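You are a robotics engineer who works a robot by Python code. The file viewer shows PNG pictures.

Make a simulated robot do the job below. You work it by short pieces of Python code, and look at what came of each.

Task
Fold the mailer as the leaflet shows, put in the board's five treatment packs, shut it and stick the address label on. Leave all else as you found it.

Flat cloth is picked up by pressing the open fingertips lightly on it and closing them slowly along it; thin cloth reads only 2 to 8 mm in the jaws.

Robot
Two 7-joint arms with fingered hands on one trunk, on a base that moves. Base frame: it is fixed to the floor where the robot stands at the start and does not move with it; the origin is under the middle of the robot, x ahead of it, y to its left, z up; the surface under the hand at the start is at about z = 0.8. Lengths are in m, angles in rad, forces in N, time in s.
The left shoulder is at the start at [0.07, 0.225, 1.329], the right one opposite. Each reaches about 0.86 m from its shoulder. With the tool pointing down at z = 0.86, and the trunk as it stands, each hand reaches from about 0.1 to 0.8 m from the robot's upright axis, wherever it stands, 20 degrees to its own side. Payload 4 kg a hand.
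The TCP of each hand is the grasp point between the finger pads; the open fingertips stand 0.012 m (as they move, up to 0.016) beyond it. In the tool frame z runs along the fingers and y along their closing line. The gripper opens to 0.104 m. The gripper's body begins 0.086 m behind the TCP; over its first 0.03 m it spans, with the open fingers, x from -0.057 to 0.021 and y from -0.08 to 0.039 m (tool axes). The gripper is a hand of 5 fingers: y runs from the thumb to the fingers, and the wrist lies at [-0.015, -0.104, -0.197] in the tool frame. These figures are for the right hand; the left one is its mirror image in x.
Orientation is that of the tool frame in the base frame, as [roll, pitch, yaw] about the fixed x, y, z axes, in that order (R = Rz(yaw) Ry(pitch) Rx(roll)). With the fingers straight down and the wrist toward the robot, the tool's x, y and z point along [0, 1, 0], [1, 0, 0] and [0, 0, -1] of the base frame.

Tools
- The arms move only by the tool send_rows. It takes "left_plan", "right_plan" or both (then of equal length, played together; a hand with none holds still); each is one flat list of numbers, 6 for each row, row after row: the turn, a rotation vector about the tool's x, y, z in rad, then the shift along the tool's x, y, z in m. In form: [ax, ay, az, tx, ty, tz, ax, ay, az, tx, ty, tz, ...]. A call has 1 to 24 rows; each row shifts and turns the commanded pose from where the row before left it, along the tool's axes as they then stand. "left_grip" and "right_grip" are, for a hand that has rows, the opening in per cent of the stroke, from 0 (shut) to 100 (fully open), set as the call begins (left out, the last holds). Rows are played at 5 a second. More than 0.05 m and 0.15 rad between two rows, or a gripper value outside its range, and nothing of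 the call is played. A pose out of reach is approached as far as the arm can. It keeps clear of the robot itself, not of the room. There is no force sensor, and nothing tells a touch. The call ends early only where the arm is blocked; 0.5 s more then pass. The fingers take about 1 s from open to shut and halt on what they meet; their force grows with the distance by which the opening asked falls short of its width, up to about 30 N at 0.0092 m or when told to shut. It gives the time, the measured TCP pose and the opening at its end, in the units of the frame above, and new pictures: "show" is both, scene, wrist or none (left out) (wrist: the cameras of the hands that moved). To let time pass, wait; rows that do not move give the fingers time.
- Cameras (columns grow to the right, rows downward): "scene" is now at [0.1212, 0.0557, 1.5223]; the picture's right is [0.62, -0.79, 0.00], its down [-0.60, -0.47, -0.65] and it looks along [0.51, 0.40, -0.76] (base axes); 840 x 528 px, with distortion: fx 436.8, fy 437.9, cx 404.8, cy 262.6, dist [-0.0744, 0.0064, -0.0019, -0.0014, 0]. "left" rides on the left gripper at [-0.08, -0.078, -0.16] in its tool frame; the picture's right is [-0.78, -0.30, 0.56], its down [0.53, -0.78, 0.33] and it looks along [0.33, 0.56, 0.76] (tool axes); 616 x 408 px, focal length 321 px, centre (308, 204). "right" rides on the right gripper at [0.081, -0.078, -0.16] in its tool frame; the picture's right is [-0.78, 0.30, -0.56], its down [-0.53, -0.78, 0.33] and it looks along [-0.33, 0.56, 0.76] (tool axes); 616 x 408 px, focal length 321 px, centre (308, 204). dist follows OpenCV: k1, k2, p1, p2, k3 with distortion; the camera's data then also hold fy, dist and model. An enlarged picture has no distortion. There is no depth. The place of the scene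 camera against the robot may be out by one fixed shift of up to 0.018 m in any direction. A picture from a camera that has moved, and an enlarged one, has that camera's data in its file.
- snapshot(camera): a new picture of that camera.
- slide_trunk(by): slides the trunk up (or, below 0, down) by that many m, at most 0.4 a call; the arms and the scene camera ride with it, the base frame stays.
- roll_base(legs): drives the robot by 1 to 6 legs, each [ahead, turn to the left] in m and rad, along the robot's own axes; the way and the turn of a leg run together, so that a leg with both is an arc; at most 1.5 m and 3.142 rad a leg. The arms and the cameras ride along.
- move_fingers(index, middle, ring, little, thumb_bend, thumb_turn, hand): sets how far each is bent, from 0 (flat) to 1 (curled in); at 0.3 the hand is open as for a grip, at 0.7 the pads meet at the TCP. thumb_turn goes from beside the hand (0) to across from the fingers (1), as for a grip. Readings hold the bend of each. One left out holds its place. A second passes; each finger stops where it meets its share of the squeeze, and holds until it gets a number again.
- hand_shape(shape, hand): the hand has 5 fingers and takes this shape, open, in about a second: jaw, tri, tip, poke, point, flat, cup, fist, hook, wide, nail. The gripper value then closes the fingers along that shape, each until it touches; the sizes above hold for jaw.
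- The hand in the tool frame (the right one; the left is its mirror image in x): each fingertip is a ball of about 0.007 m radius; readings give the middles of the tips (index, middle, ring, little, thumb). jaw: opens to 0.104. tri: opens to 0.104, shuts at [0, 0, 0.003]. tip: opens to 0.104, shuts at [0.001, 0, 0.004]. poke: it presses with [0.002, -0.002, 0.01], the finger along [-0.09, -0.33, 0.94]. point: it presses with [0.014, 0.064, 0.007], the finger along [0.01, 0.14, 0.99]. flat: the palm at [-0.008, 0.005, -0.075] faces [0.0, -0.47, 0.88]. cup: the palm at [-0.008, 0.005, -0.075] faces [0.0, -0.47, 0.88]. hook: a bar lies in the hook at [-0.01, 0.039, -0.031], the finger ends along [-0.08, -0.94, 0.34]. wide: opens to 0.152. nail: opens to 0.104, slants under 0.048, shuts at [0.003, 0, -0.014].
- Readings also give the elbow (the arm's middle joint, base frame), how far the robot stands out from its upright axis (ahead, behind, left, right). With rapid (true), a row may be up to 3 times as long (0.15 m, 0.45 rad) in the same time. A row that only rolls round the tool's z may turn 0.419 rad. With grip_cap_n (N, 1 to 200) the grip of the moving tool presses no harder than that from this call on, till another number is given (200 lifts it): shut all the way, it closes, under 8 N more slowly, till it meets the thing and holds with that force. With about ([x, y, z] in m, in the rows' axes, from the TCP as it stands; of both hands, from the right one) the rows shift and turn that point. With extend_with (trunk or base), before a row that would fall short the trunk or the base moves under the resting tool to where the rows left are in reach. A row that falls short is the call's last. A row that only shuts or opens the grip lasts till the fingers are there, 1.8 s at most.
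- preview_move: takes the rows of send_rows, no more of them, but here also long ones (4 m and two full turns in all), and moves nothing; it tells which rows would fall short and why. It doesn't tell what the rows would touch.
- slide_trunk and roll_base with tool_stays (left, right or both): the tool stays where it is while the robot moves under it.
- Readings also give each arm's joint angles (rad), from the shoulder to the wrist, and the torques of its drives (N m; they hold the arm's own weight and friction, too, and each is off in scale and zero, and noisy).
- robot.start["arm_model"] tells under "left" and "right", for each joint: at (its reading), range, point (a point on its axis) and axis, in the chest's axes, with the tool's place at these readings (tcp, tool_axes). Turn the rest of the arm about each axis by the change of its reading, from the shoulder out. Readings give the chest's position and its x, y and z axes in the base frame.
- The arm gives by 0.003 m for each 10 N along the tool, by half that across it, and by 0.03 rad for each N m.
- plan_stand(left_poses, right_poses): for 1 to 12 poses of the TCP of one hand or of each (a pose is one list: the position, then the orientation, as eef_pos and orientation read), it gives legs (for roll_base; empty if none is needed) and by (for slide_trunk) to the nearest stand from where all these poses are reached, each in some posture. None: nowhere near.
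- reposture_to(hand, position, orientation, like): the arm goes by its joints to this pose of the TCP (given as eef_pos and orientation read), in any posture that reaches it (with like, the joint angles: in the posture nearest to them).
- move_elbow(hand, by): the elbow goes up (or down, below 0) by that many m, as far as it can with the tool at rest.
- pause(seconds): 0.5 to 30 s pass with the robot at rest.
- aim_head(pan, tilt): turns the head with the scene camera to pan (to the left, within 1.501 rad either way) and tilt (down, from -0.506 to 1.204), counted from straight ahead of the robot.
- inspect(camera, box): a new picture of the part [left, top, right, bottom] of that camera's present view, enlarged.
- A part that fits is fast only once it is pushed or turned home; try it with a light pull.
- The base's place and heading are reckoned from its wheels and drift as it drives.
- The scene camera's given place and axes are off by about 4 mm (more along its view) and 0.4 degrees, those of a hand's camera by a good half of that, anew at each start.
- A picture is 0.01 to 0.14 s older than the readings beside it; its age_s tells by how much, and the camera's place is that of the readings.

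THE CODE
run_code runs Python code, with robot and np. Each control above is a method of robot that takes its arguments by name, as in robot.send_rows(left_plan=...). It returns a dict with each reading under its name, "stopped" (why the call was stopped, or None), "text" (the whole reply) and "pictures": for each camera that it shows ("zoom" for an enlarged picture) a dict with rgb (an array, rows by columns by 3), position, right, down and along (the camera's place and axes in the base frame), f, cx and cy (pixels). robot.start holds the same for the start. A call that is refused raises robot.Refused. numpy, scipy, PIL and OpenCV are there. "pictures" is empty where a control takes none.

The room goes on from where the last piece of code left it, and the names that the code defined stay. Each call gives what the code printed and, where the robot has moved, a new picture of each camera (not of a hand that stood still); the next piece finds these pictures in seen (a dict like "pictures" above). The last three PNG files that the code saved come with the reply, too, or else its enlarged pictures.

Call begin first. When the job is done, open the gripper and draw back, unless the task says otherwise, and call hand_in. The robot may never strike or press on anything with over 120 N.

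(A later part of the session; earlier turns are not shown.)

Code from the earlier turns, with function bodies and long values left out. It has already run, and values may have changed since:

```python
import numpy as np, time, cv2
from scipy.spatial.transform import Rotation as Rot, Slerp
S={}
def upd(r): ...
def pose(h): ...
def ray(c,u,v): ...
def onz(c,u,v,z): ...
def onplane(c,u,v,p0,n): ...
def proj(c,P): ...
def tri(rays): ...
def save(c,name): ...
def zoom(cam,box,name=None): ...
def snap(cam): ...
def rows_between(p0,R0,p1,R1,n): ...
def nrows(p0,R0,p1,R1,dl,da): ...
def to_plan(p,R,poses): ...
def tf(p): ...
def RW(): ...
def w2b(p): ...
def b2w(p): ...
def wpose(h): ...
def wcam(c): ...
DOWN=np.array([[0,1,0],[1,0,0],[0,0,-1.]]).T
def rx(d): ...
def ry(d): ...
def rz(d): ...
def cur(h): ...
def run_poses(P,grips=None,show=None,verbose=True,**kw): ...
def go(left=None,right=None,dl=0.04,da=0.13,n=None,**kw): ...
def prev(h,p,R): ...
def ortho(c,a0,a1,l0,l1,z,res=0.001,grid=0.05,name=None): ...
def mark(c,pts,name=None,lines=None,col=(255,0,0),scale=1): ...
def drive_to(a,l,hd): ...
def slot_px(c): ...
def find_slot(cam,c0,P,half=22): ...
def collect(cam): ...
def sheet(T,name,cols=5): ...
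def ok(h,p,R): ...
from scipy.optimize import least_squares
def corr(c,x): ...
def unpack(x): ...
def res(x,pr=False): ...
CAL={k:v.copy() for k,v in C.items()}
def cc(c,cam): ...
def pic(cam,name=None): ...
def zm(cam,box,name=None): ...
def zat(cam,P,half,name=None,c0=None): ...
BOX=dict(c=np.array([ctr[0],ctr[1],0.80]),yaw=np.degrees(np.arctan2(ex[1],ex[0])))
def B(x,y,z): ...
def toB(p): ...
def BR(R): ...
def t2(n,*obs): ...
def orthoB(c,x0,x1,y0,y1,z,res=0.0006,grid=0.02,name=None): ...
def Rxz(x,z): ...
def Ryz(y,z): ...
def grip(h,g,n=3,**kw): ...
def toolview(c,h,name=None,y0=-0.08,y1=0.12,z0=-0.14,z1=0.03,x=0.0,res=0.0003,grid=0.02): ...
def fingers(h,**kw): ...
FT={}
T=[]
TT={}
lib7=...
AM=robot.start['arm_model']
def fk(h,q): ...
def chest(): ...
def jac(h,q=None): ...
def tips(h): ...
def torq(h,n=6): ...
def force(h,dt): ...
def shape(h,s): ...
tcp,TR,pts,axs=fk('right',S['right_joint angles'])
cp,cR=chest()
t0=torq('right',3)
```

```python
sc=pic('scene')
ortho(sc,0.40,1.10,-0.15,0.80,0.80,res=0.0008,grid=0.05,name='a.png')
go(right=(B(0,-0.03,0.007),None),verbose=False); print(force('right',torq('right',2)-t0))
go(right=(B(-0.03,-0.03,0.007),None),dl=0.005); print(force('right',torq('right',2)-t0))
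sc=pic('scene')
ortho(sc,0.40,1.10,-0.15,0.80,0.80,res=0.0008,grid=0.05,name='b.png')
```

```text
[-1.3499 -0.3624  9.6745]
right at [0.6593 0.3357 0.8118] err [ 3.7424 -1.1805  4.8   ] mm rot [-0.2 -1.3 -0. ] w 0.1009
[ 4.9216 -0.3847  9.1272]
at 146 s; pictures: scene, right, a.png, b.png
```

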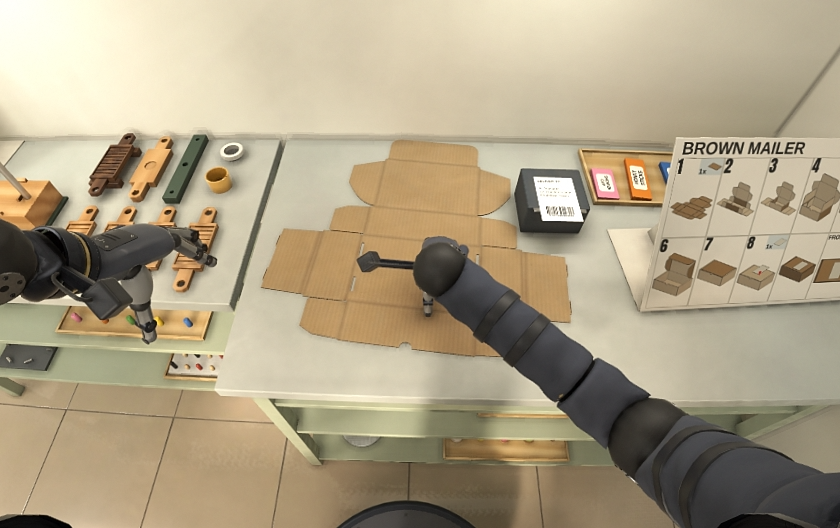

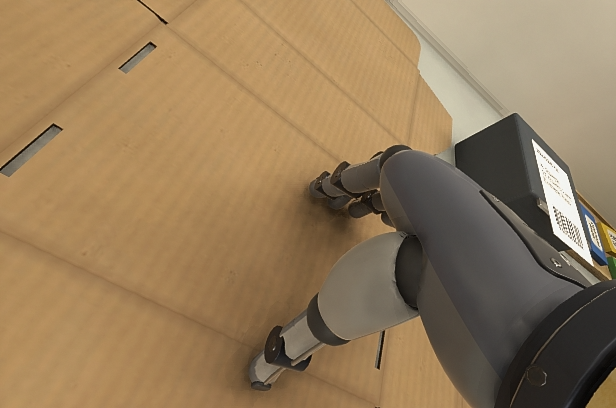

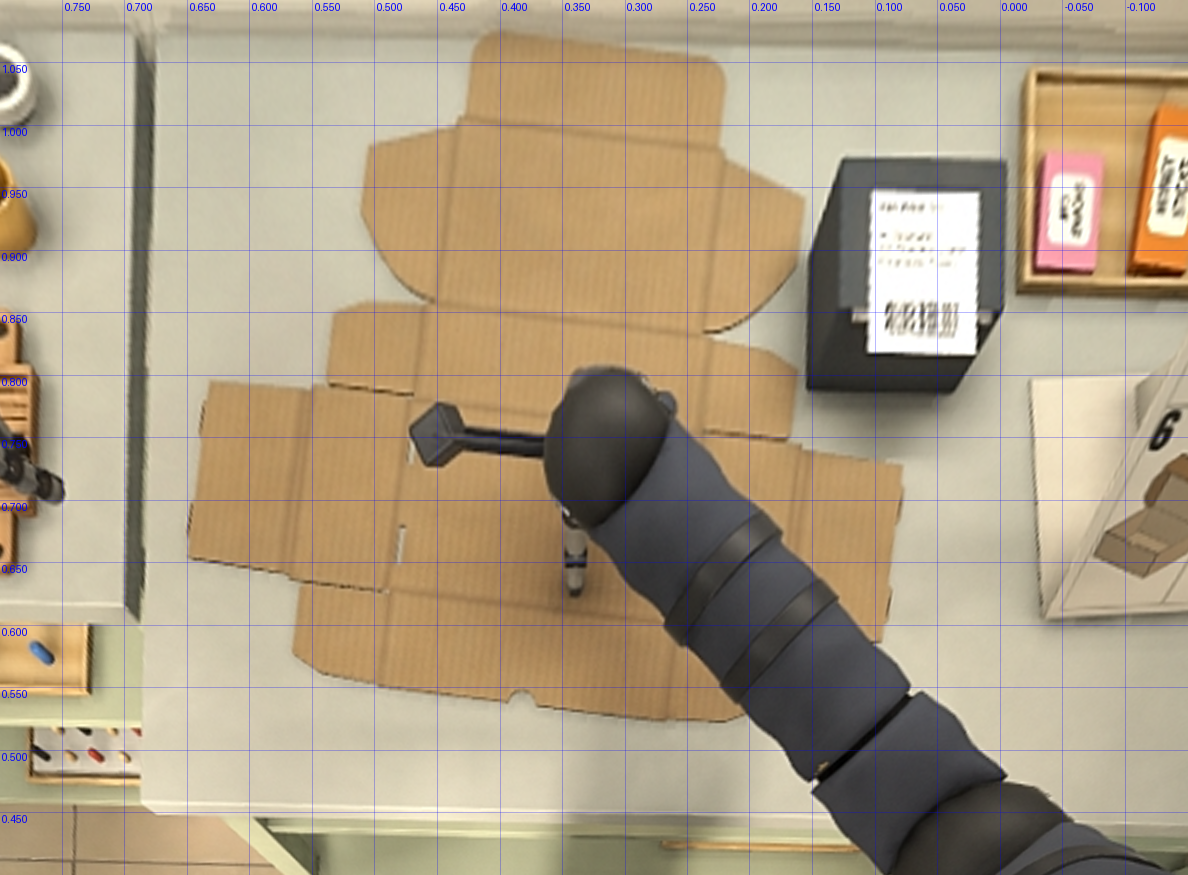

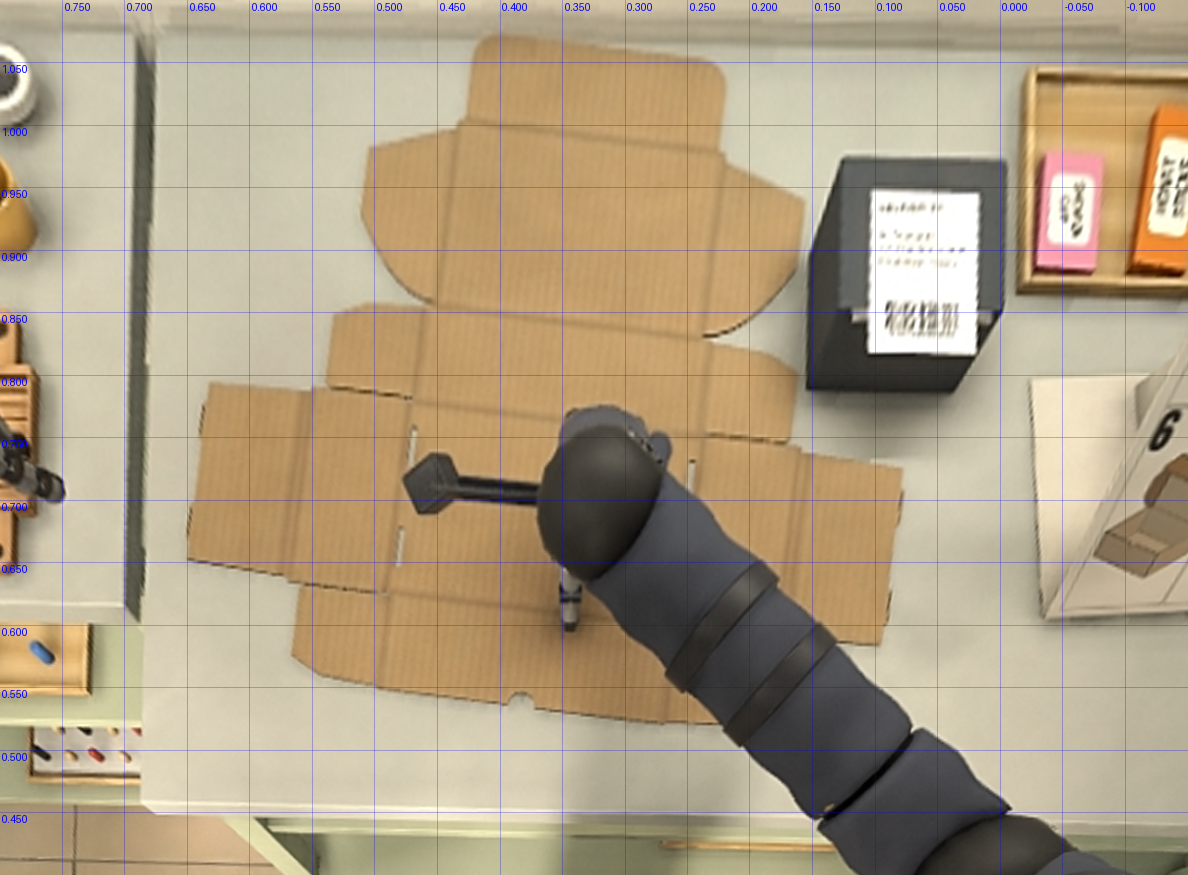

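```python
lib8=r'''
SLB=np.array([[-0.0405,-0.1117,0.0014],[0.0405,-0.1117,0.0014],[-0.0405,0.1117,0.0014],[0.0405,0.1117,0.0014]])
def fitbox(pairs):
    A=np.array([p[0][:2] for p in pairs]); Q=np.array([p[1][:2] for p in pairs])
    a=A-A.mean(0); q=Q-Q.mean(0)
    yaw=np.arctan2((a[:,0]*q[:,1]-a[:,1]*q[:,0]).sum(),(a*q).sum())
    Rm=rz(np.degrees(yaw))[:2,:2]; c=Q.mean(0)-Rm@A.mean(0)
    BOX['c']=np.array([c[0],c[1],0.80]); BOX['yaw']=float(np.degrees(yaw))
    print('BOX',BOX['c'],round(BOX['yaw'],2),'n',len(pairs),'res',(np.linalg.norm(A@Rm.T+c-Q,axis=1)*1000).round(1))
def locate(cam='scene',half=30,tol=0.03):
    c0=pic(cam); pairs=[]
    for s in SLB:
        f=find_slot(cam,c0,B(*s),half)
        if f is None: continue
        z=corr(f[0],CAL[cam]); hit=onz(z,*f[1],0.8014)
        if np.linalg.norm(hit-B(*s))<tol: pairs.append((s,hit))
    if len(pairs)>=2: fitbox(pairs)
    else: print('too few slots',pairs)
def tippose(P,R,t):
    "TCP pose so that tool point t sits at P"
    return (np.array(P,float)-R@np.array(t,float),R)
def mir(t,h):
    t=np.array(t,float)
    if h=='left': t=t*[-1,1,1]
    return t
def torq2(n=2):
    o={'left':[],'right':[]}
    for i in range(n):
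        r=upd(robot.pause(seconds=0.5))
        for h in o: o[h].append(r[h+'_joint torques'])
    return {h:np.mean(o[h],0) for h in o}
def forces(t0,n=2):
    t=torq2(n); return {h:force(h,t[h]-t0[h]).round(1) for h in t}
'''
open('lib8.py','w').write(lib8); exec(lib8)
go(right=(B(-0.03,-0.03,0.08),None))
for h in ('right','left'):
    fingers(h,index=0.15,middle=0.15,ring=0.15,little=0.15,thumb_bend=0.9,thumb_turn=0.1); print(S[h+'_fingertips'])
PAD=np.array([-0.011,0.0838,-0.003])
RR=BR(rz(35)@DOWN); RL=BR(rz(-35)@DOWN)
go(right=tippose(B(0.02,-0.16,0.06),RR,PAD),left=tippose(B(0.02,0.16,0.10),RL,mir(PAD,'left')))
locate()
```

```text
right at [0.6564 0.336  0.8793] err [ 0.8712 -0.8866 -0.7   ] mm rot [-0.1 -0.3 -0.1] w 0.1028
[[0.0083, 0.0766, -0.0071], [-0.0108, 0.0845, -0.0027], [-0.0298, 0.0795, -0.0084], [-0.0481, 0.0676, -0.0263], [0.0318, 0.025, -0.0205]]
[[-0.0072, 0.0789, -0.0082], [0.0109, 0.0846, -0.0031], [0.0299, 0.0796, -0.0091], [0.0484, 0.0666, -0.0263], [-0.056, 0.0358, -0.0466]]
left at [0.6572 0.567  0.8959] err [-1.2834 -0.2834 -1.1   ] mm rot [-0.   0.1  0.1] w 0.0608
right at [0.612  0.1703 0.8566] err [ 1.7182 -1.7749 -0.4   ] mm rot [-0.  -0.3 -0.2] w 0.0608
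BOX [0.6869 0.3633 0.8   ] -7.05 n 4 res [0.1 0.  0.1 0.2]
at 153 s; pictures: scene, right, left, 344_zoom.png, 345_zoom.png, 346_zoom.png
```

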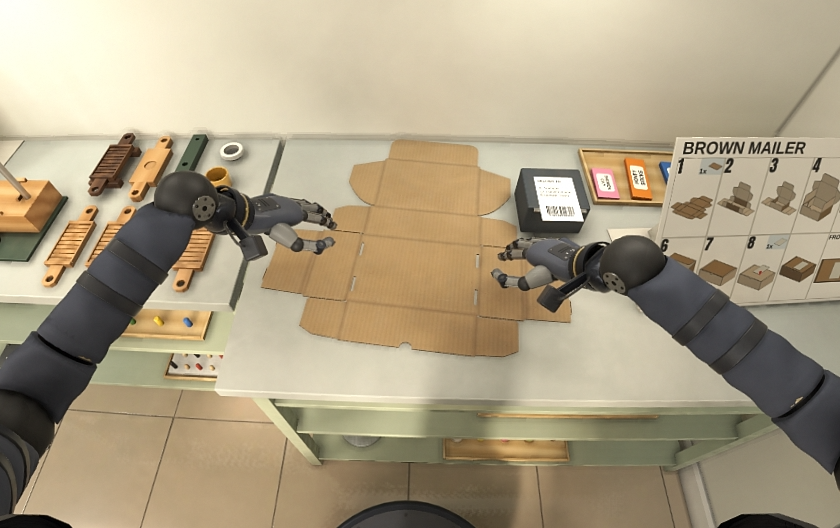

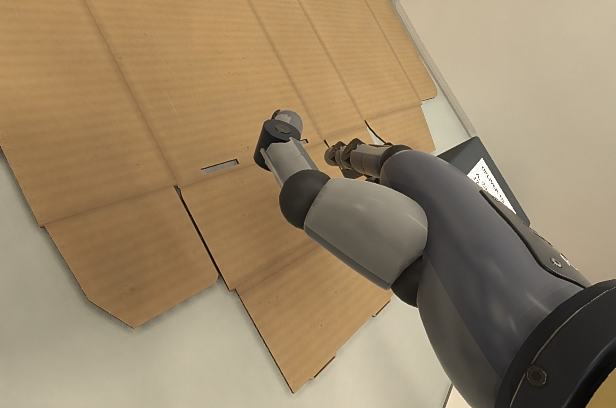

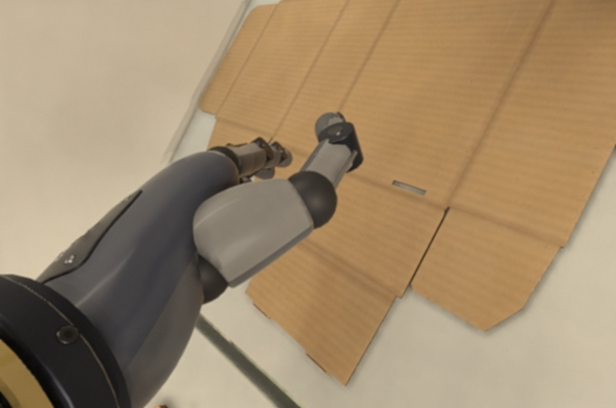

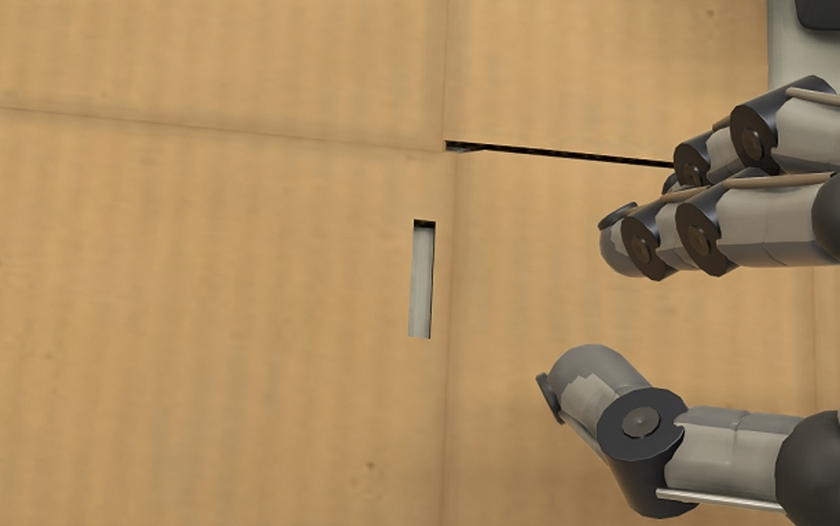

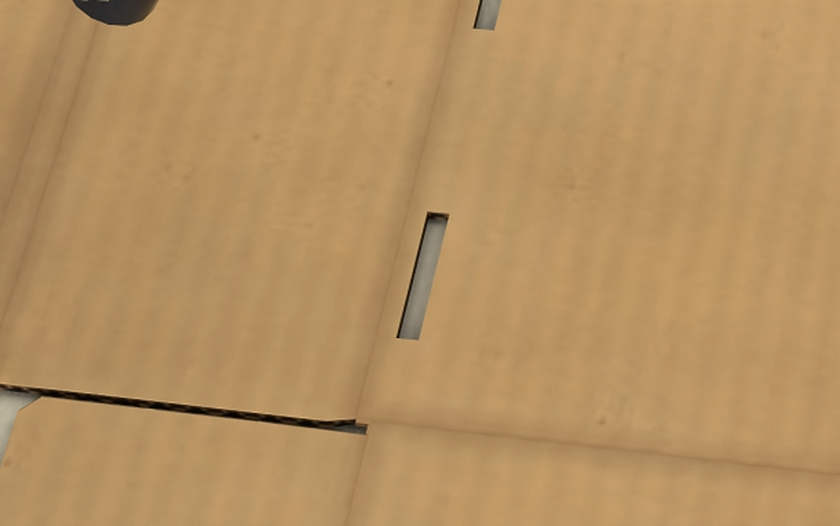

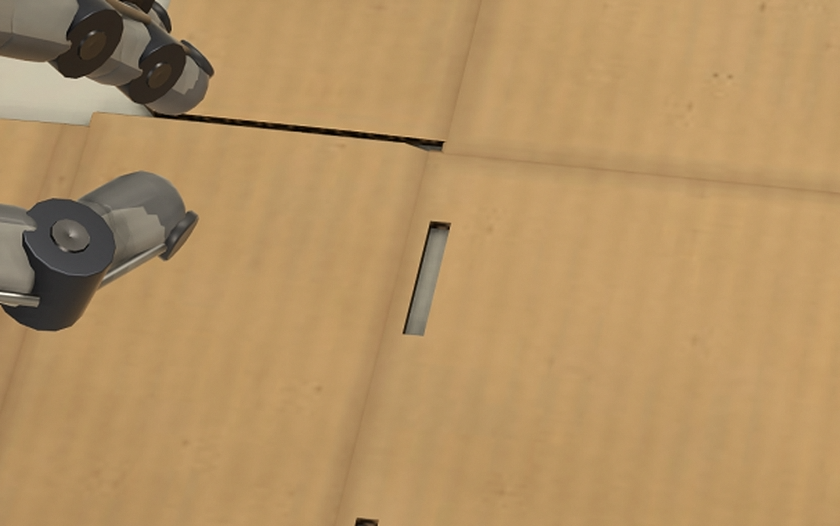

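```python
def tiny(): save(np.zeros((8,8,3),np.uint8),'t.png')
def both(xr,yr,z,**kw):
    return go(right=tippose(B(xr,-yr,z),RR,PAD),left=tippose(B(xr,yr,z),RL,mir(PAD,'left')),**kw)
both(0.02,0.16,0.02); t0=torq2()
for z in (0.010,0.007,0.004):
    both(0.02,0.16,z,verbose=False); print(z,forces(t0),[((tips(h)[:3,2]-0.8)*1000).round(1) for h in ('left','right')])
both(-0.01,0.16,0.004,dl=0.005); print(forces(t0))
old=dict(BOX); BOX['c']=B(-0.02,0,0); locate(); tiny()
```

```text
left at [0.6573 0.5672 0.8157] err [ 0.5097 -0.3347 -1.3   ] mm rot [-0.   0.1  0.1] w 0.0599
right at [0.6094 0.1697 0.8171] err [ 1.3843 -2.7405  0.1   ] mm rot [-0.1 -0.2 -0.2] w 0.0602
0.01 {'left': array([ 0.2, -0.1,  0.2]), 'right': array([ 0.9,  0.6, -1.7])} [array([14.7,  9.6, 15.5]), array([14.4,  9.9, 15.7])]
0.007 {'left': array([ 1.3, -0.3,  2.6]), 'right': array([1.9, 0.1, 0.5])} [array([12.8,  7.6, 13.7]), array([12.5,  8. , 13.7])]
0.004 {'left': array([ 2.5, -0.9,  4.1]), 'right': array([ 0.7, -0.2,  3.4])} [array([13.2,  8.2, 14.4]), array([13.4,  8.4, 14.6])]
left at [0.6276 0.5706 0.8019] err [ 0.665  -0.6417  0.9   ] mm rot [-0.2 -0.4  0.3] w 0.0606
right at [0.5799 0.1743 0.8033] err [ 1.6656 -1.817   2.3   ] mm rot [ 0.2 -0.9 -0.3] w 0.0607
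{'left': array([ 3.3, -1.5,  5.5]), 'right': array([3.1, 2.9, 2.6])}
BOX [0.6719 0.3639 0.8   ] -5.56 n 4 res [0.1 0.  0.1 0.1]
at 164 s; pictures: scene, right, left, t.png
```

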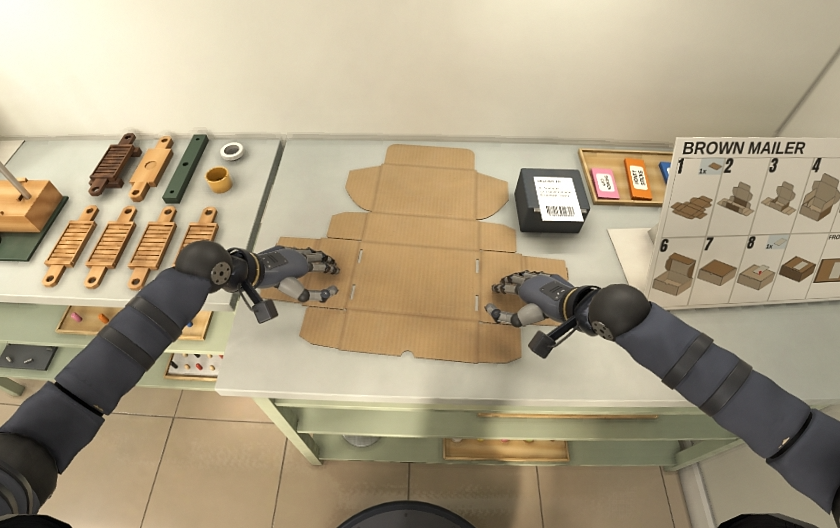

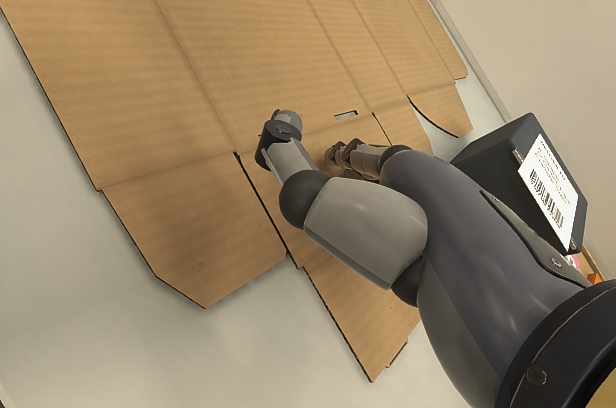

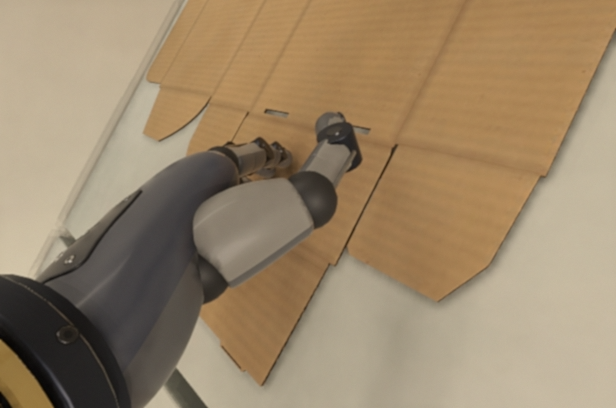

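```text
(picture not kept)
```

```python
def drag(c,yaw,hands=('left','right'),dl=0.008):
    Rd=rz(yaw-BOX['yaw']); c=np.array([c[0],c[1],0.8]); T={}
    for h in hands:
        p,R=cur(h); T[h]=(c+Rd@(p-BOX['c']),Rd@R)
    go(**T,dl=dl,da=0.03,verbose=False); BOX['c']=c; BOX['yaw']=yaw
drag((0.63,0.372),-3); print(forces(t0)); locate()
drag((0.585,0.38),-0.8); print(forces(t0)); locate(); tiny()
```

```text
{'left': array([ 1.6, -2.8,  6. ]), 'right': array([2. , 1.1, 0.5])}
BOX [0.6455 0.3683 0.8   ] -2.05 n 4 res [0.  0.1 0.1 0.1]
{'left': array([ 4.5, -2.7,  7.2]), 'right': array([4.7, 2.1, 2.3])}
BOX [0.6069 0.3753 0.8   ] 0.83 n 4 res [0.9 0.3 0.6 0.4]
at 171 s; pictures: scene, right, left, t.png
```

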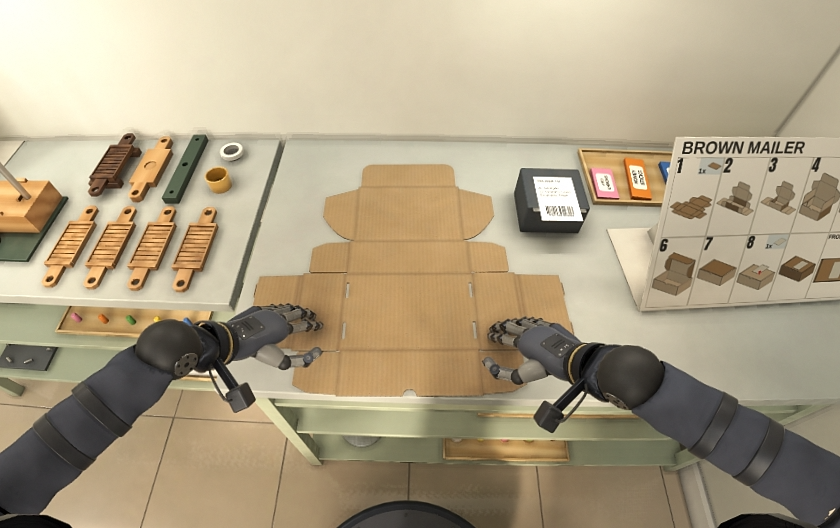

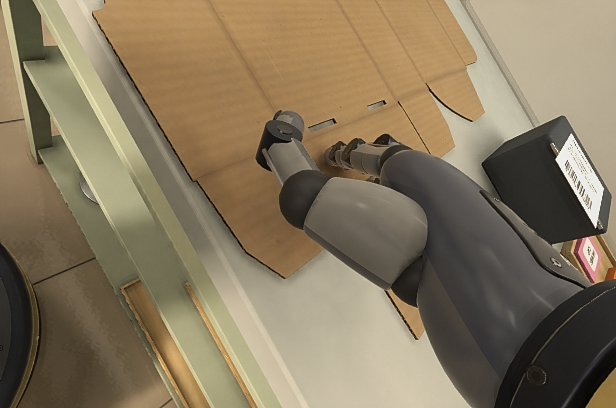

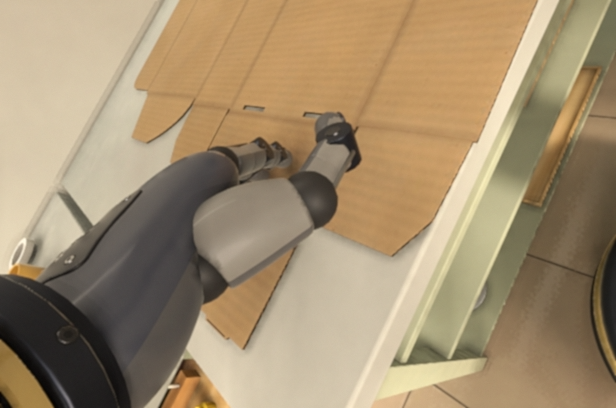

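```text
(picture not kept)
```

```python
go(left=(cur('left')[0]+[0,0,0.02],None),right=(cur('right')[0]+[0,0,0.02],None),verbose=False)
RR=BR(rz(35)@DOWN); RL=BR(rz(-35)@DOWN)
both(0.05,0.16,0.024,verbose=False); t0=torq2(); both(0.05,0.16,0.002,dl=0.006); print(forces(t0))
drag((0.565,0.38),-1.5); print(forces(t0)); BOX['c'][0]+=0.012; locate(); tiny()
```

```text
left at [0.5793 0.5733 0.8022] err [ 0.2111 -0.7258  3.2   ] mm rot [-0.3 -1.   0. ] w 0.0604
right at [0.5848 0.1734 0.8017] err [-0.0144 -2.4794  2.7   ] mm rot [ 0.3 -1.2 -0.1] w 0.0607
{'left': array([ 2. , -0.5,  7. ]), 'right': array([3.2, 0.3, 5.8])}
{'left': array([ 4.3, -1.6,  6.6]), 'right': array([3.1, 1.4, 5.2])}
BOX [0.5702 0.3802 0.8   ] -1.21 n 4 res [0.1 0.  0.1 0.1]
at 180 s; pictures: scene, right, left, t.png
```

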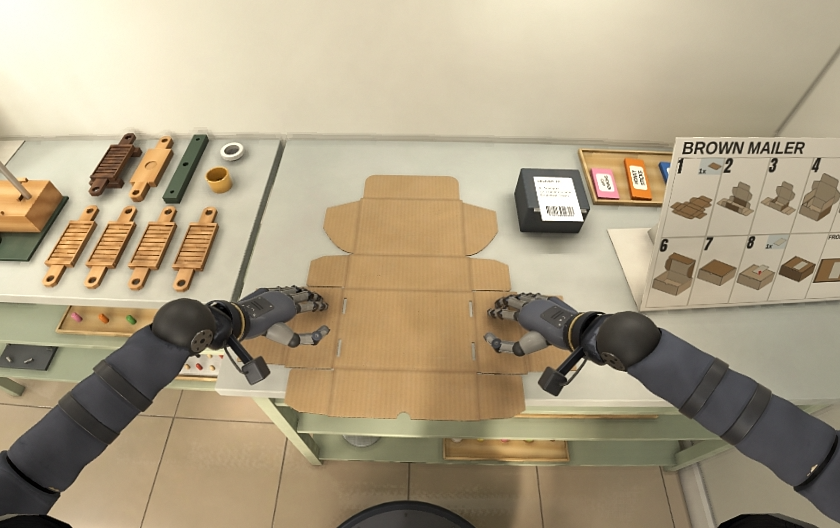

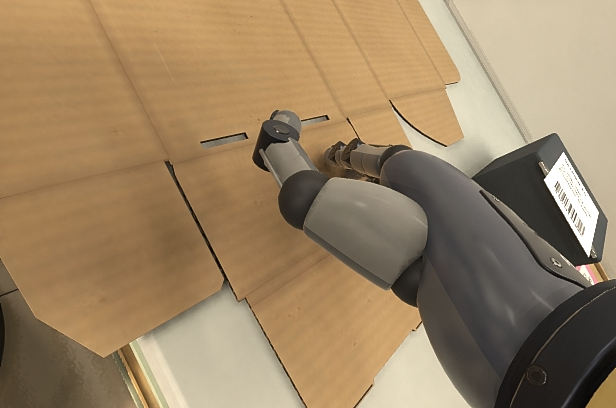

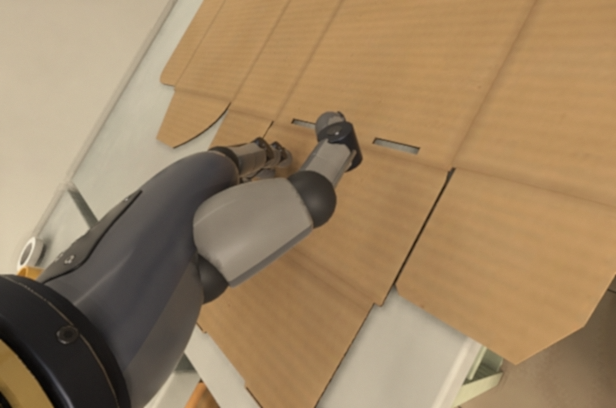

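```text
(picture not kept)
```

```python
go(left=(cur('left')[0]+[0,0,0.05],None),right=(cur('right')[0]+[0,0,0.08],None),verbose=False)
locate()
RL=BR(rz(-75)@DOWN)
print(ok('left',*tippose(B(0.0,0.06,0.03),RL,mir(PAD,'left'))))
go(left=tippose(B(0.0,0.06,0.03),RL,mir(PAD,'left')))
shape('right','nail'); grip('right',30,5); print(S['right_fingertips'])
fingers('right',index=0,middle=0,ring=0,little=0); print(S['right_fingertips'],S['right_bend'])
TN=np.array(S['right_fingertips'][4])
RT=BR(rz(10)@ry(-20)@DOWN)
print(ok('right',*tippose(B(-0.175,-0.05,-0.012),RT,TN)))
go(right=tippose(B(-0.175,-0.05,0.04),RT,TN))
tiny()
```

```text
BOX [0.57   0.3803 0.8   ] -1.2 n 4 res [0.1 0.1 0.1 0.1]
(True, 'every row is in reach\nleft fingertips at the last pose, as now bent (base frame): [[0.37, 0.602, 0.835], [0.388, 0.609, 0.829], [0.402, 0.622, 0.835], [0.409, 0.643, 0.852], [0.305, 0.61, 0.873]]')
left at [0.5415 0.5174 0.8266] err [ 0.9644 -1.6916 -0.4   ] mm rot [ 0.2  0.3 -0.2] w 0.0608
[[0.0022, 0.0228, -0.0139], [-0.0091, -0.0044, -0.0465], [-0.0249, -0.007, -0.0551], [-0.0374, -0.0079, -0.0609], [0.0005, -0.0228, -0.0146]]
[[0.0088, 0.0533, -0.0047], [-0.0102, 0.0155, -0.0167], [-0.026, 0.0083, -0.0247], [-0.0391, 0.0048, -0.0345], [0.001, -0.0238, -0.0155]] [0.38, 0.74, 0.76, 0.78, 0.43, 1.0]
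(True, 'every row is in reach\nright fingertips at the last pose, as now bent (base frame): [[0.321, 0.489, 0.805], [0.295, 0.454, 0.802], [0.294, 0.436, 0.807], [0.295, 0.422, 0.816], [0.258, 0.447, 0.787]]')
right at [0.4234 0.3349 0.834 ] err [ 1.9532 -2.3777  0.4252] mm rot [-0.2 -0.1 -0. ] w 0.1036
at 189 s; pictures: scene, right, left, t.png
```

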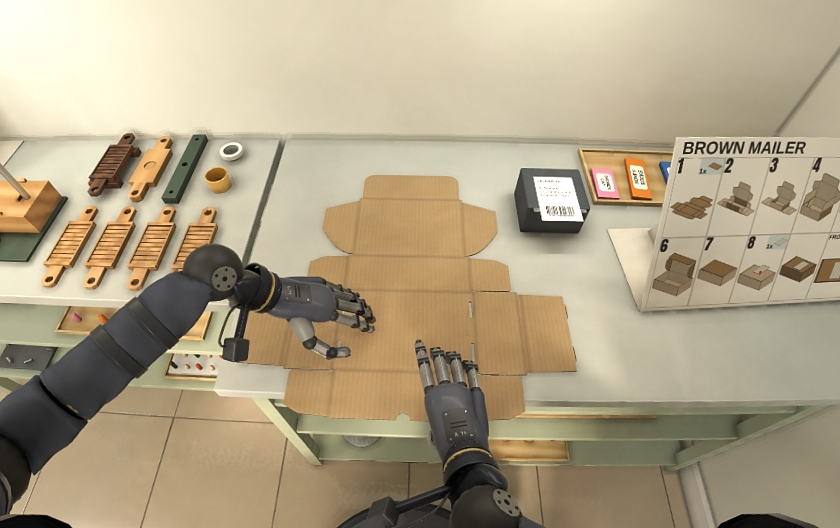

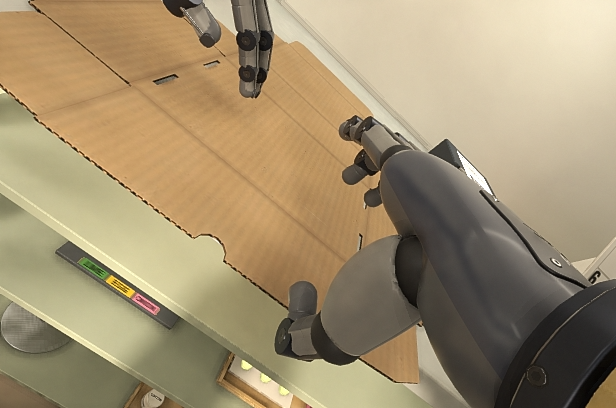

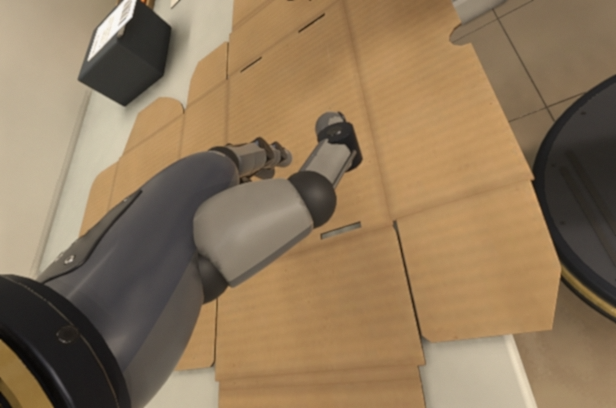

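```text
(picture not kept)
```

```python
lib9=r'''
# mailer model: name -> (parent, hinge point, hinge axis, polygon (flat coords, mm))
def _m(P,s): return [(x,s*y) for x,y in P]
PAN={'base':(None,None,None,[(-76.5,-118.5),(76.5,-118.5),(76.5,118.5),(-76.5,118.5)]),
 'F':('base',(-76.5,0),(0,1),[(-76.5,-115),(-154,-115),(-154,-11),(-143,0),(-154,11),(-154,115),(-76.5,115)]),
 'K':('base',(76.5,0),(0,-1),[(76.5,-115),(153.5,-115),(153.5,115),(76.5,115)]),
 'Lid':('K',(153.5,0),(0,-1),[(153.5,-107),(303,-107),(303,107),(153.5,107)]),
 'T':('Lid',(303,0),(0,-1),[(303,-101),(360,-101),(375,-86),(375,86),(360,101),(303,101)])}
for s,n in ((1,'l'),(-1,'r')):
    PAN['FE'+n]=('F',(0,s*115),(s,0),_m([(-79,115),(-152,115),(-149,161),(-137,187),(-82,187),(-79,184)],s))
    PAN['KE'+n]=('K',(0,s*115),(s,0),_m([(79,115),(152,115),(149,161),(137,187),(82,187),(79,184)],s))
    PAN['O'+n]=('base',(0,s*118.5),(s,0),_m([(-77.5,118.5),(77.5,118.5),(77.5,197),(-77.5,197)],s))
    PAN['G'+n]=('O'+n,(0,s*197),(s,0),_m([(-74,197),(74,197),(74,203),(-74,203)],s))
    PAN['I'+n]=('G'+n,(0,s*203),(s,0),_m([(-74,203),(74,203),(71,278),(-71,278)],s))
    PAN['D'+n]=('Lid',(0,s*107),(s,0),_m([(156,107),(158,122),(170,141),(190,158),(219,175),(272,175),(296,107)],s))
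ANG={k:0.0 for k in PAN}
def ptf(n,A=None):
    A=A or ANG
    par,hp,ax,_=PAN[n]
    if par is None: return np.eye(3),np.zeros(3)
    R0,t0=ptf(par,A); h=np.array([hp[0],hp[1],1.0])/1000
    Q=Rot.from_rotvec(np.array([ax[0],ax[1],0.])*np.radians(A[n])).as_matrix()
    return R0@Q, R0@(h-Q@h)+t0
def PB(n,x,y,off=0.0,A=None):
    "point of panel n (flat mm coords, off mm toward inside face) in box frame"
    R,t=ptf(n,A); return R@(np.array([x,y,1.0+off])/1000)+t
def PW(n,x,y,off=0.0,A=None): return B(*PB(n,x,y,off,A))
def overlay(c,name=None,only=None,scale=1,col=(255,0,0)):
    lines=[[PW(n,*v) for v in PAN[n][3]+PAN[n][3][:1]] for n in (only or PAN)]
    return mark(c,None,name,lines,col=col,scale=scale)
def fit(obs,free,box=False):
    "obs: (cam,panel,(x,y),(u,v))"
    def f(x):
        A=dict(ANG); A.update(zip(free,x)); old=dict(BOX)
        if box: BOX['c']=np.array([x[-3]/1000,x[-2]/1000,0.8]); BOX['yaw']=x[-1]
        out=[]
        for c,n,xy,uv in obs:
            p,d=ray(c,*uv); out+=list(np.cross(PW(n,*xy,A=A)-p,d)*1000)
        BOX.update(old); return out
    x0=[ANG[n] for n in free]+([BOX['c'][0]*1000,BOX['c'][1]*1000,BOX['yaw']] if box else [])
    s=least_squares(f,x0); ANG.update(zip(free,s.x))
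    if box: BOX['c']=np.array([s.x[-3]/1000,s.x[-2]/1000,0.8]); BOX['yaw']=s.x[-1]
    print({n:round(ANG[n],1) for n in free},BOX if box else '','res',np.linalg.norm(np.reshape(s.fun,(-1,3)),axis=1).round(1))
def path(h,poses,dl=0.01,da=0.06):
    out=[]; p,R=cur(h)
    for q,Q in poses:
        out+=rows_between(p,R,np.array(q),Q,nrows(p,R,np.array(q),Q,dl,da)); p,R=np.array(q),Q
    return out
def run(h,poses,dl=0.01,da=0.06,**kw): return run_poses({h:path(h,poses,dl,da)},**kw)
def AA(**k):
    A=dict(ANG); A.update(k); return A
'''
open('lib9.py','w').write(lib9); exec(lib9)
t0=torq2(); print(S['right_fingertips'])
TN=np.array(S['right_fingertips'][4])
go(left=tippose(B(0.0,0.06,-0.001),RL,mir(PAD,'left')),dl=0.008); print(forces(t0))
run('right',[tippose(B(-0.175,-0.05,-0.012),RT,TN)]); print((toB(tips('right')[4])),tips('right')[:,2])
run('right',[tippose(B(-0.143,-0.05,-0.012),RT,TN)]); t0=torq2()
for th in (10,30,60):
    run('right',[tippose(PW('F',-143,-50,-8.5,AA(F=a)),RT,TN) for a in np.arange(max(0,th-30 if th==60 else th-20),th+1,5)],verbose=False)
    print(th,forces(t0))
ANG['F']=60
z=zm('scene',[230,240,600,470]); overlay(z,'a.png')
```

```text
[[0.0126, 0.096, -0.0246], [-0.0103, 0.0953, -0.0117], [-0.0323, 0.0846, -0.0141], [-0.051, 0.07, -0.0312], [0.001, -0.0238, -0.0155]]
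left at [0.5412 0.5183 0.8014] err [ 0.6723 -0.7352  5.4   ] mm rot [-1.3 -0.7  0.2] w 0.0608
{'left': array([ 0.7, -1.9, 11.7]), 'right': array([ 0.8,  0. , -0.6])}
right at [0.4214 0.3356 0.7814] err [-0.0216 -1.6635 -0.1748] mm rot [-0.2 -0.1  0.1] w 0.1057
[-0.175  -0.0517 -0.0122] [0.8374 0.8358 0.839  0.8425 0.7878]
right at [0.4541 0.3361 0.7816] err [ 0.6124 -0.4577  0.0252] mm rot [-0.2 -0.1  0.1] w 0.1057
10 {'left': array([ 0.5, -2.5,  1.7]), 'right': array([-0.1, -0.7, -2. ])}
30 {'left': array([ 0.5, -2.7,  4.4]), 'right': array([-0.9, -0.5, -4.5])}
60 {'left': array([ 1.3, -2.3,  3.7]), 'right': array([-4.3, -2.8, -3.4])}
at 205 s; pictures: scene, right, left, a.png
```

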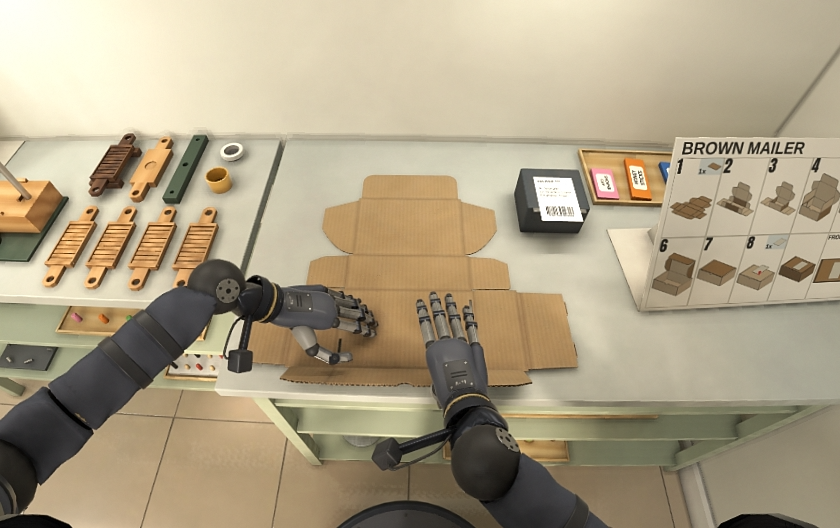

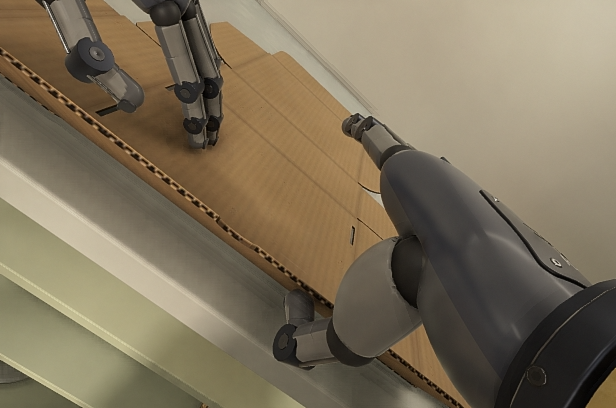

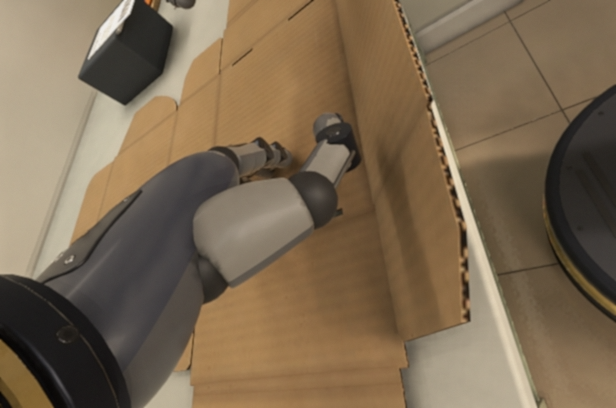

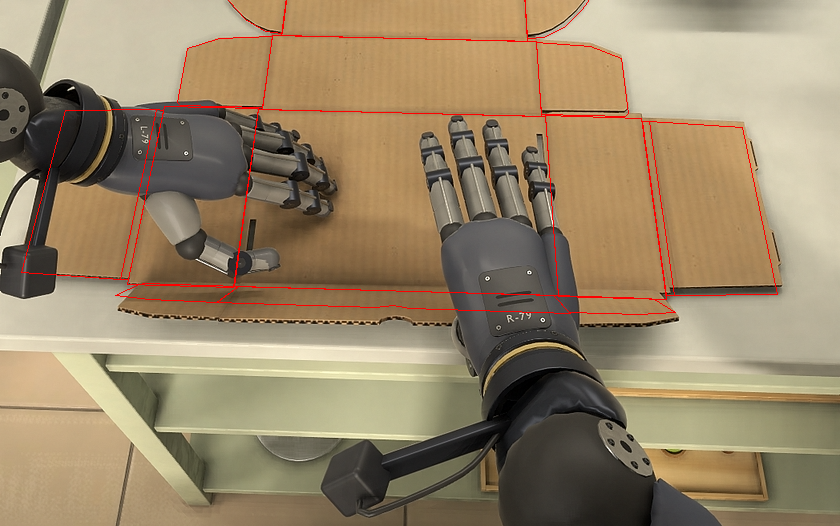

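```python
for th in (45,30,15):
    run('right',[tippose(PW('F',-143,-50,-8.5,AA(F=a)),RT,TN) for a in (th+10,th+5,th)],verbose=False)
    print(th,forces(t0))
run('right',[tippose(B(-0.18,-0.05,0.012),RT,TN)])
z=zm('scene',[230,240,600,470]); ANG['F']=20; overlay(z,'a.png')
```

```text
45 {'left': array([ 0.5, -1.4,  0.9]), 'right': array([-2.3, -0.9, -1.6])}
30 {'left': array([ 1. , -1.8,  1.5]), 'right': array([-1.4, -0.6,  0.4])}
15 {'left': array([ 1.1, -2.7,  1.5]), 'right': array([-0.6, -0.4,  0.1])}
right at [0.4163 0.3364 0.8052] err [-0.1588 -0.9741 -0.3748] mm rot [-0.2 -0.1 -0. ] w 0.1058
at 213 s; pictures: scene, right, a.png
```

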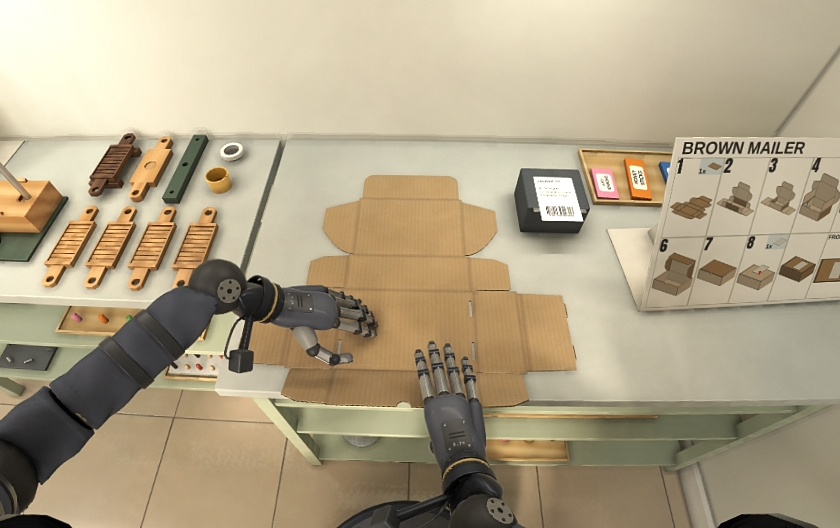

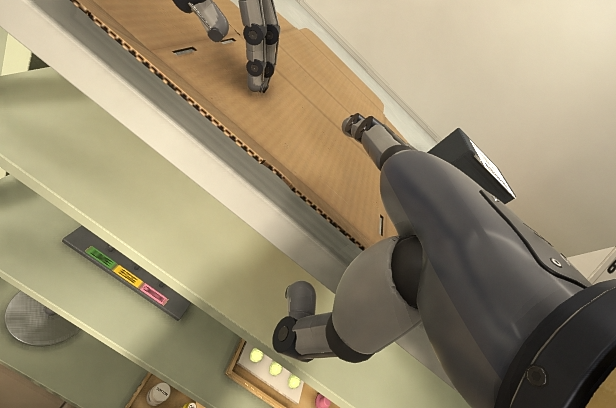

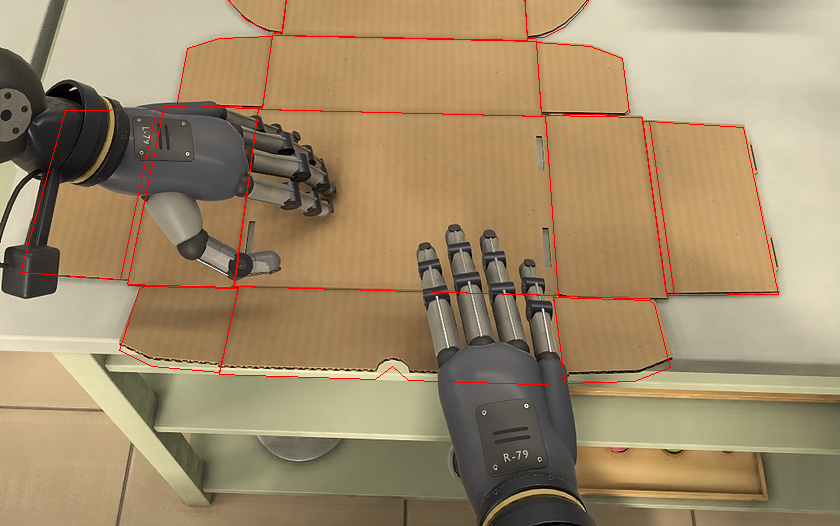

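```python
ANG['F']=27
go(left=(cur('left')[0]+[0,0,0.04],None),verbose=False)
fingers('left',index=0.35,middle=0.35,ring=0.35,little=0.3,thumb_bend=1.0,thumb_turn=0.0); upd(robot.pause(seconds=1)); print(S['left_fingertips'])
PL=np.array(S['left_fingertips'][1])
RL=BR(rz(-75)@DOWN)
print(ok('left',*tippose(B(0.112,0.045,0.03),RL,PL))[0])
go(left=tippose(B(0.112,0.045,0.025),RL,PL)); t0=torq2()
go(left=tippose(B(0.112,0.045,0.002),RL,PL),dl=0.006); print(forces(t0), tips('left')[:,2])
# thumb under the front wall's edge
def tilt_pt(beta,F,xy=(-143,-45),off=-8.5):
    p=PB('F',*xy,off,AA(F=F)); h=np.array([0.0765,0,0.001])
    return B(*(h+ry(beta)@(p-h)))
print([toB(tilt_pt(b,27+min(b,7))).round(3) for b in (0,20,40,60)])
run('right',[tippose(B(-0.165,-0.045,0.016),RT,TN),tippose(tilt_pt(0,22),RT,TN)])
run('right',[tippose(tilt_pt(b,27+min(b/3,7)),RT,TN) for b in range(0,31,5)]); print(forces(t0))
```

```text
[[-0.0064, 0.0515, 0.004], [0.0106, 0.0528, 0.0044], [0.0287, 0.0524, 0.0006], [0.0428, 0.0542, -0.0171], [-0.0385, 0.0407, -0.0494]]
True
left at [0.6593 0.4715 0.828 ] err [-0.6688 -0.243  -1.4   ] mm rot [ 0.  -0.   0.1] w 0.0475
left at [0.6611 0.4692 0.8121] err [ 1.078  -2.4698  5.7   ] mm rot [-1.3 -0.8 -0.1] w 0.0482
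{'left': array([-2.5,  2.1, 14. ]), 'right': array([-0.1,  0.2, -0.5])} [0.8091 0.8107 0.8128 0.8321 0.8612]
[array([-0.14 , -0.045,  0.024]), array([-0.113, -0.045,  0.102]), array([-0.067, -0.045,  0.161]), array([-0.004, -0.045,  0.2  ])]
right at [0.4543 0.3401 0.8126] err [-0.8921 -1.4744  0.9949] mm rot [-0.2 -0.1  0. ] w 0.1058
right at [0.5028 0.339  0.9268] err [-0.9946 -1.492  -0.3185] mm rot [-0.2 -0.2  0. ] w 0.1072
{'left': array([ 0.5, -1.3, 13.5]), 'right': array([-6.5, -1.7, -0.4])}
at 227 s; pictures: scene, right, left
```

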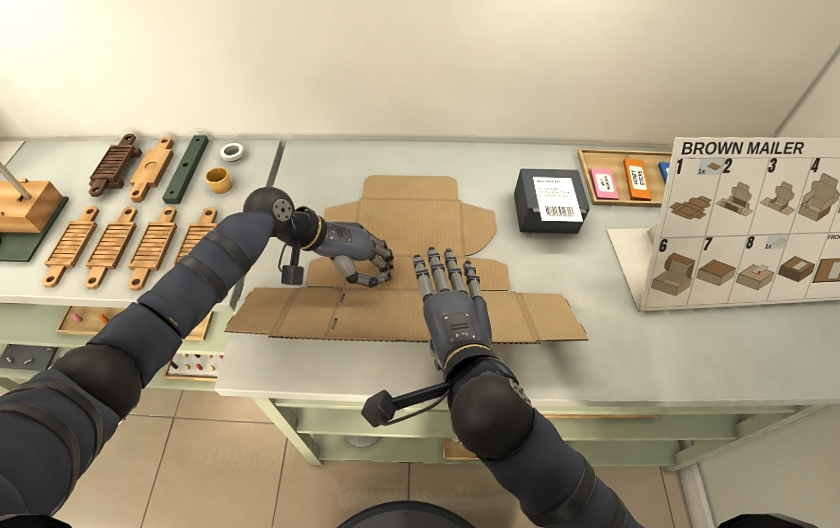

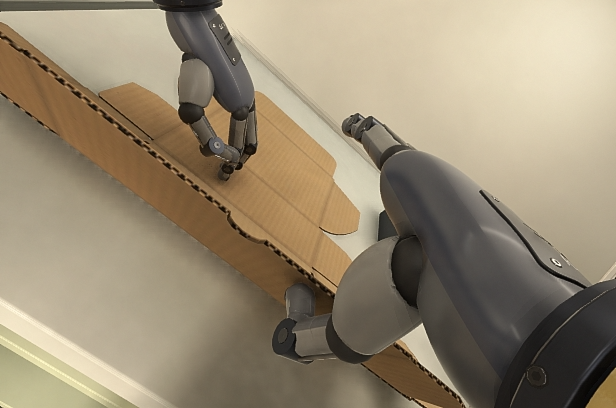

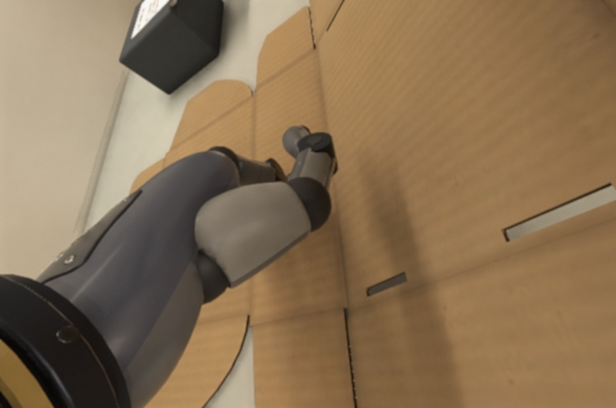

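```python
run('right',[tippose(tilt_pt(b,34),RT,TN) for b in (35,40,45)]); print(forces(t0))
save(pic('scene'),'a.png')
run('right',[tippose(tilt_pt(b,30),RT,TN) for b in (40,35,30,25,20,15)]); print(forces(t0))
run('right',[(cur('right')[0]+[-0.035,0,0],RT)])
z=zm('scene',[200,150,620,430],'b.png')
```

```text
right at [0.5439 0.3387 0.9671] err [ 0.0873 -0.9652  0.6815] mm rot [-0.2 -0.1  0. ] w 0.1073
{'left': array([ 0.8, -1.4, 12.9]), 'right': array([-7.3, -1.4, -0.6])}
right at [0.4711 0.3393 0.8751] err [-1.1638 -1.8575 -0.0864] mm rot [-0.2 -0.1  0. ] w 0.1059
{'left': array([ 0.5, -0.1, 11.9]), 'right': array([-5.6, -1.2,  1.9])}
right at [0.4376 0.3393 0.8745] err [ 0.3368 -1.8655 -0.6864] mm rot [-0.2 -0.4  0. ] w 0.1059
at 235 s; pictures: scene, right, a.png, b.png
```

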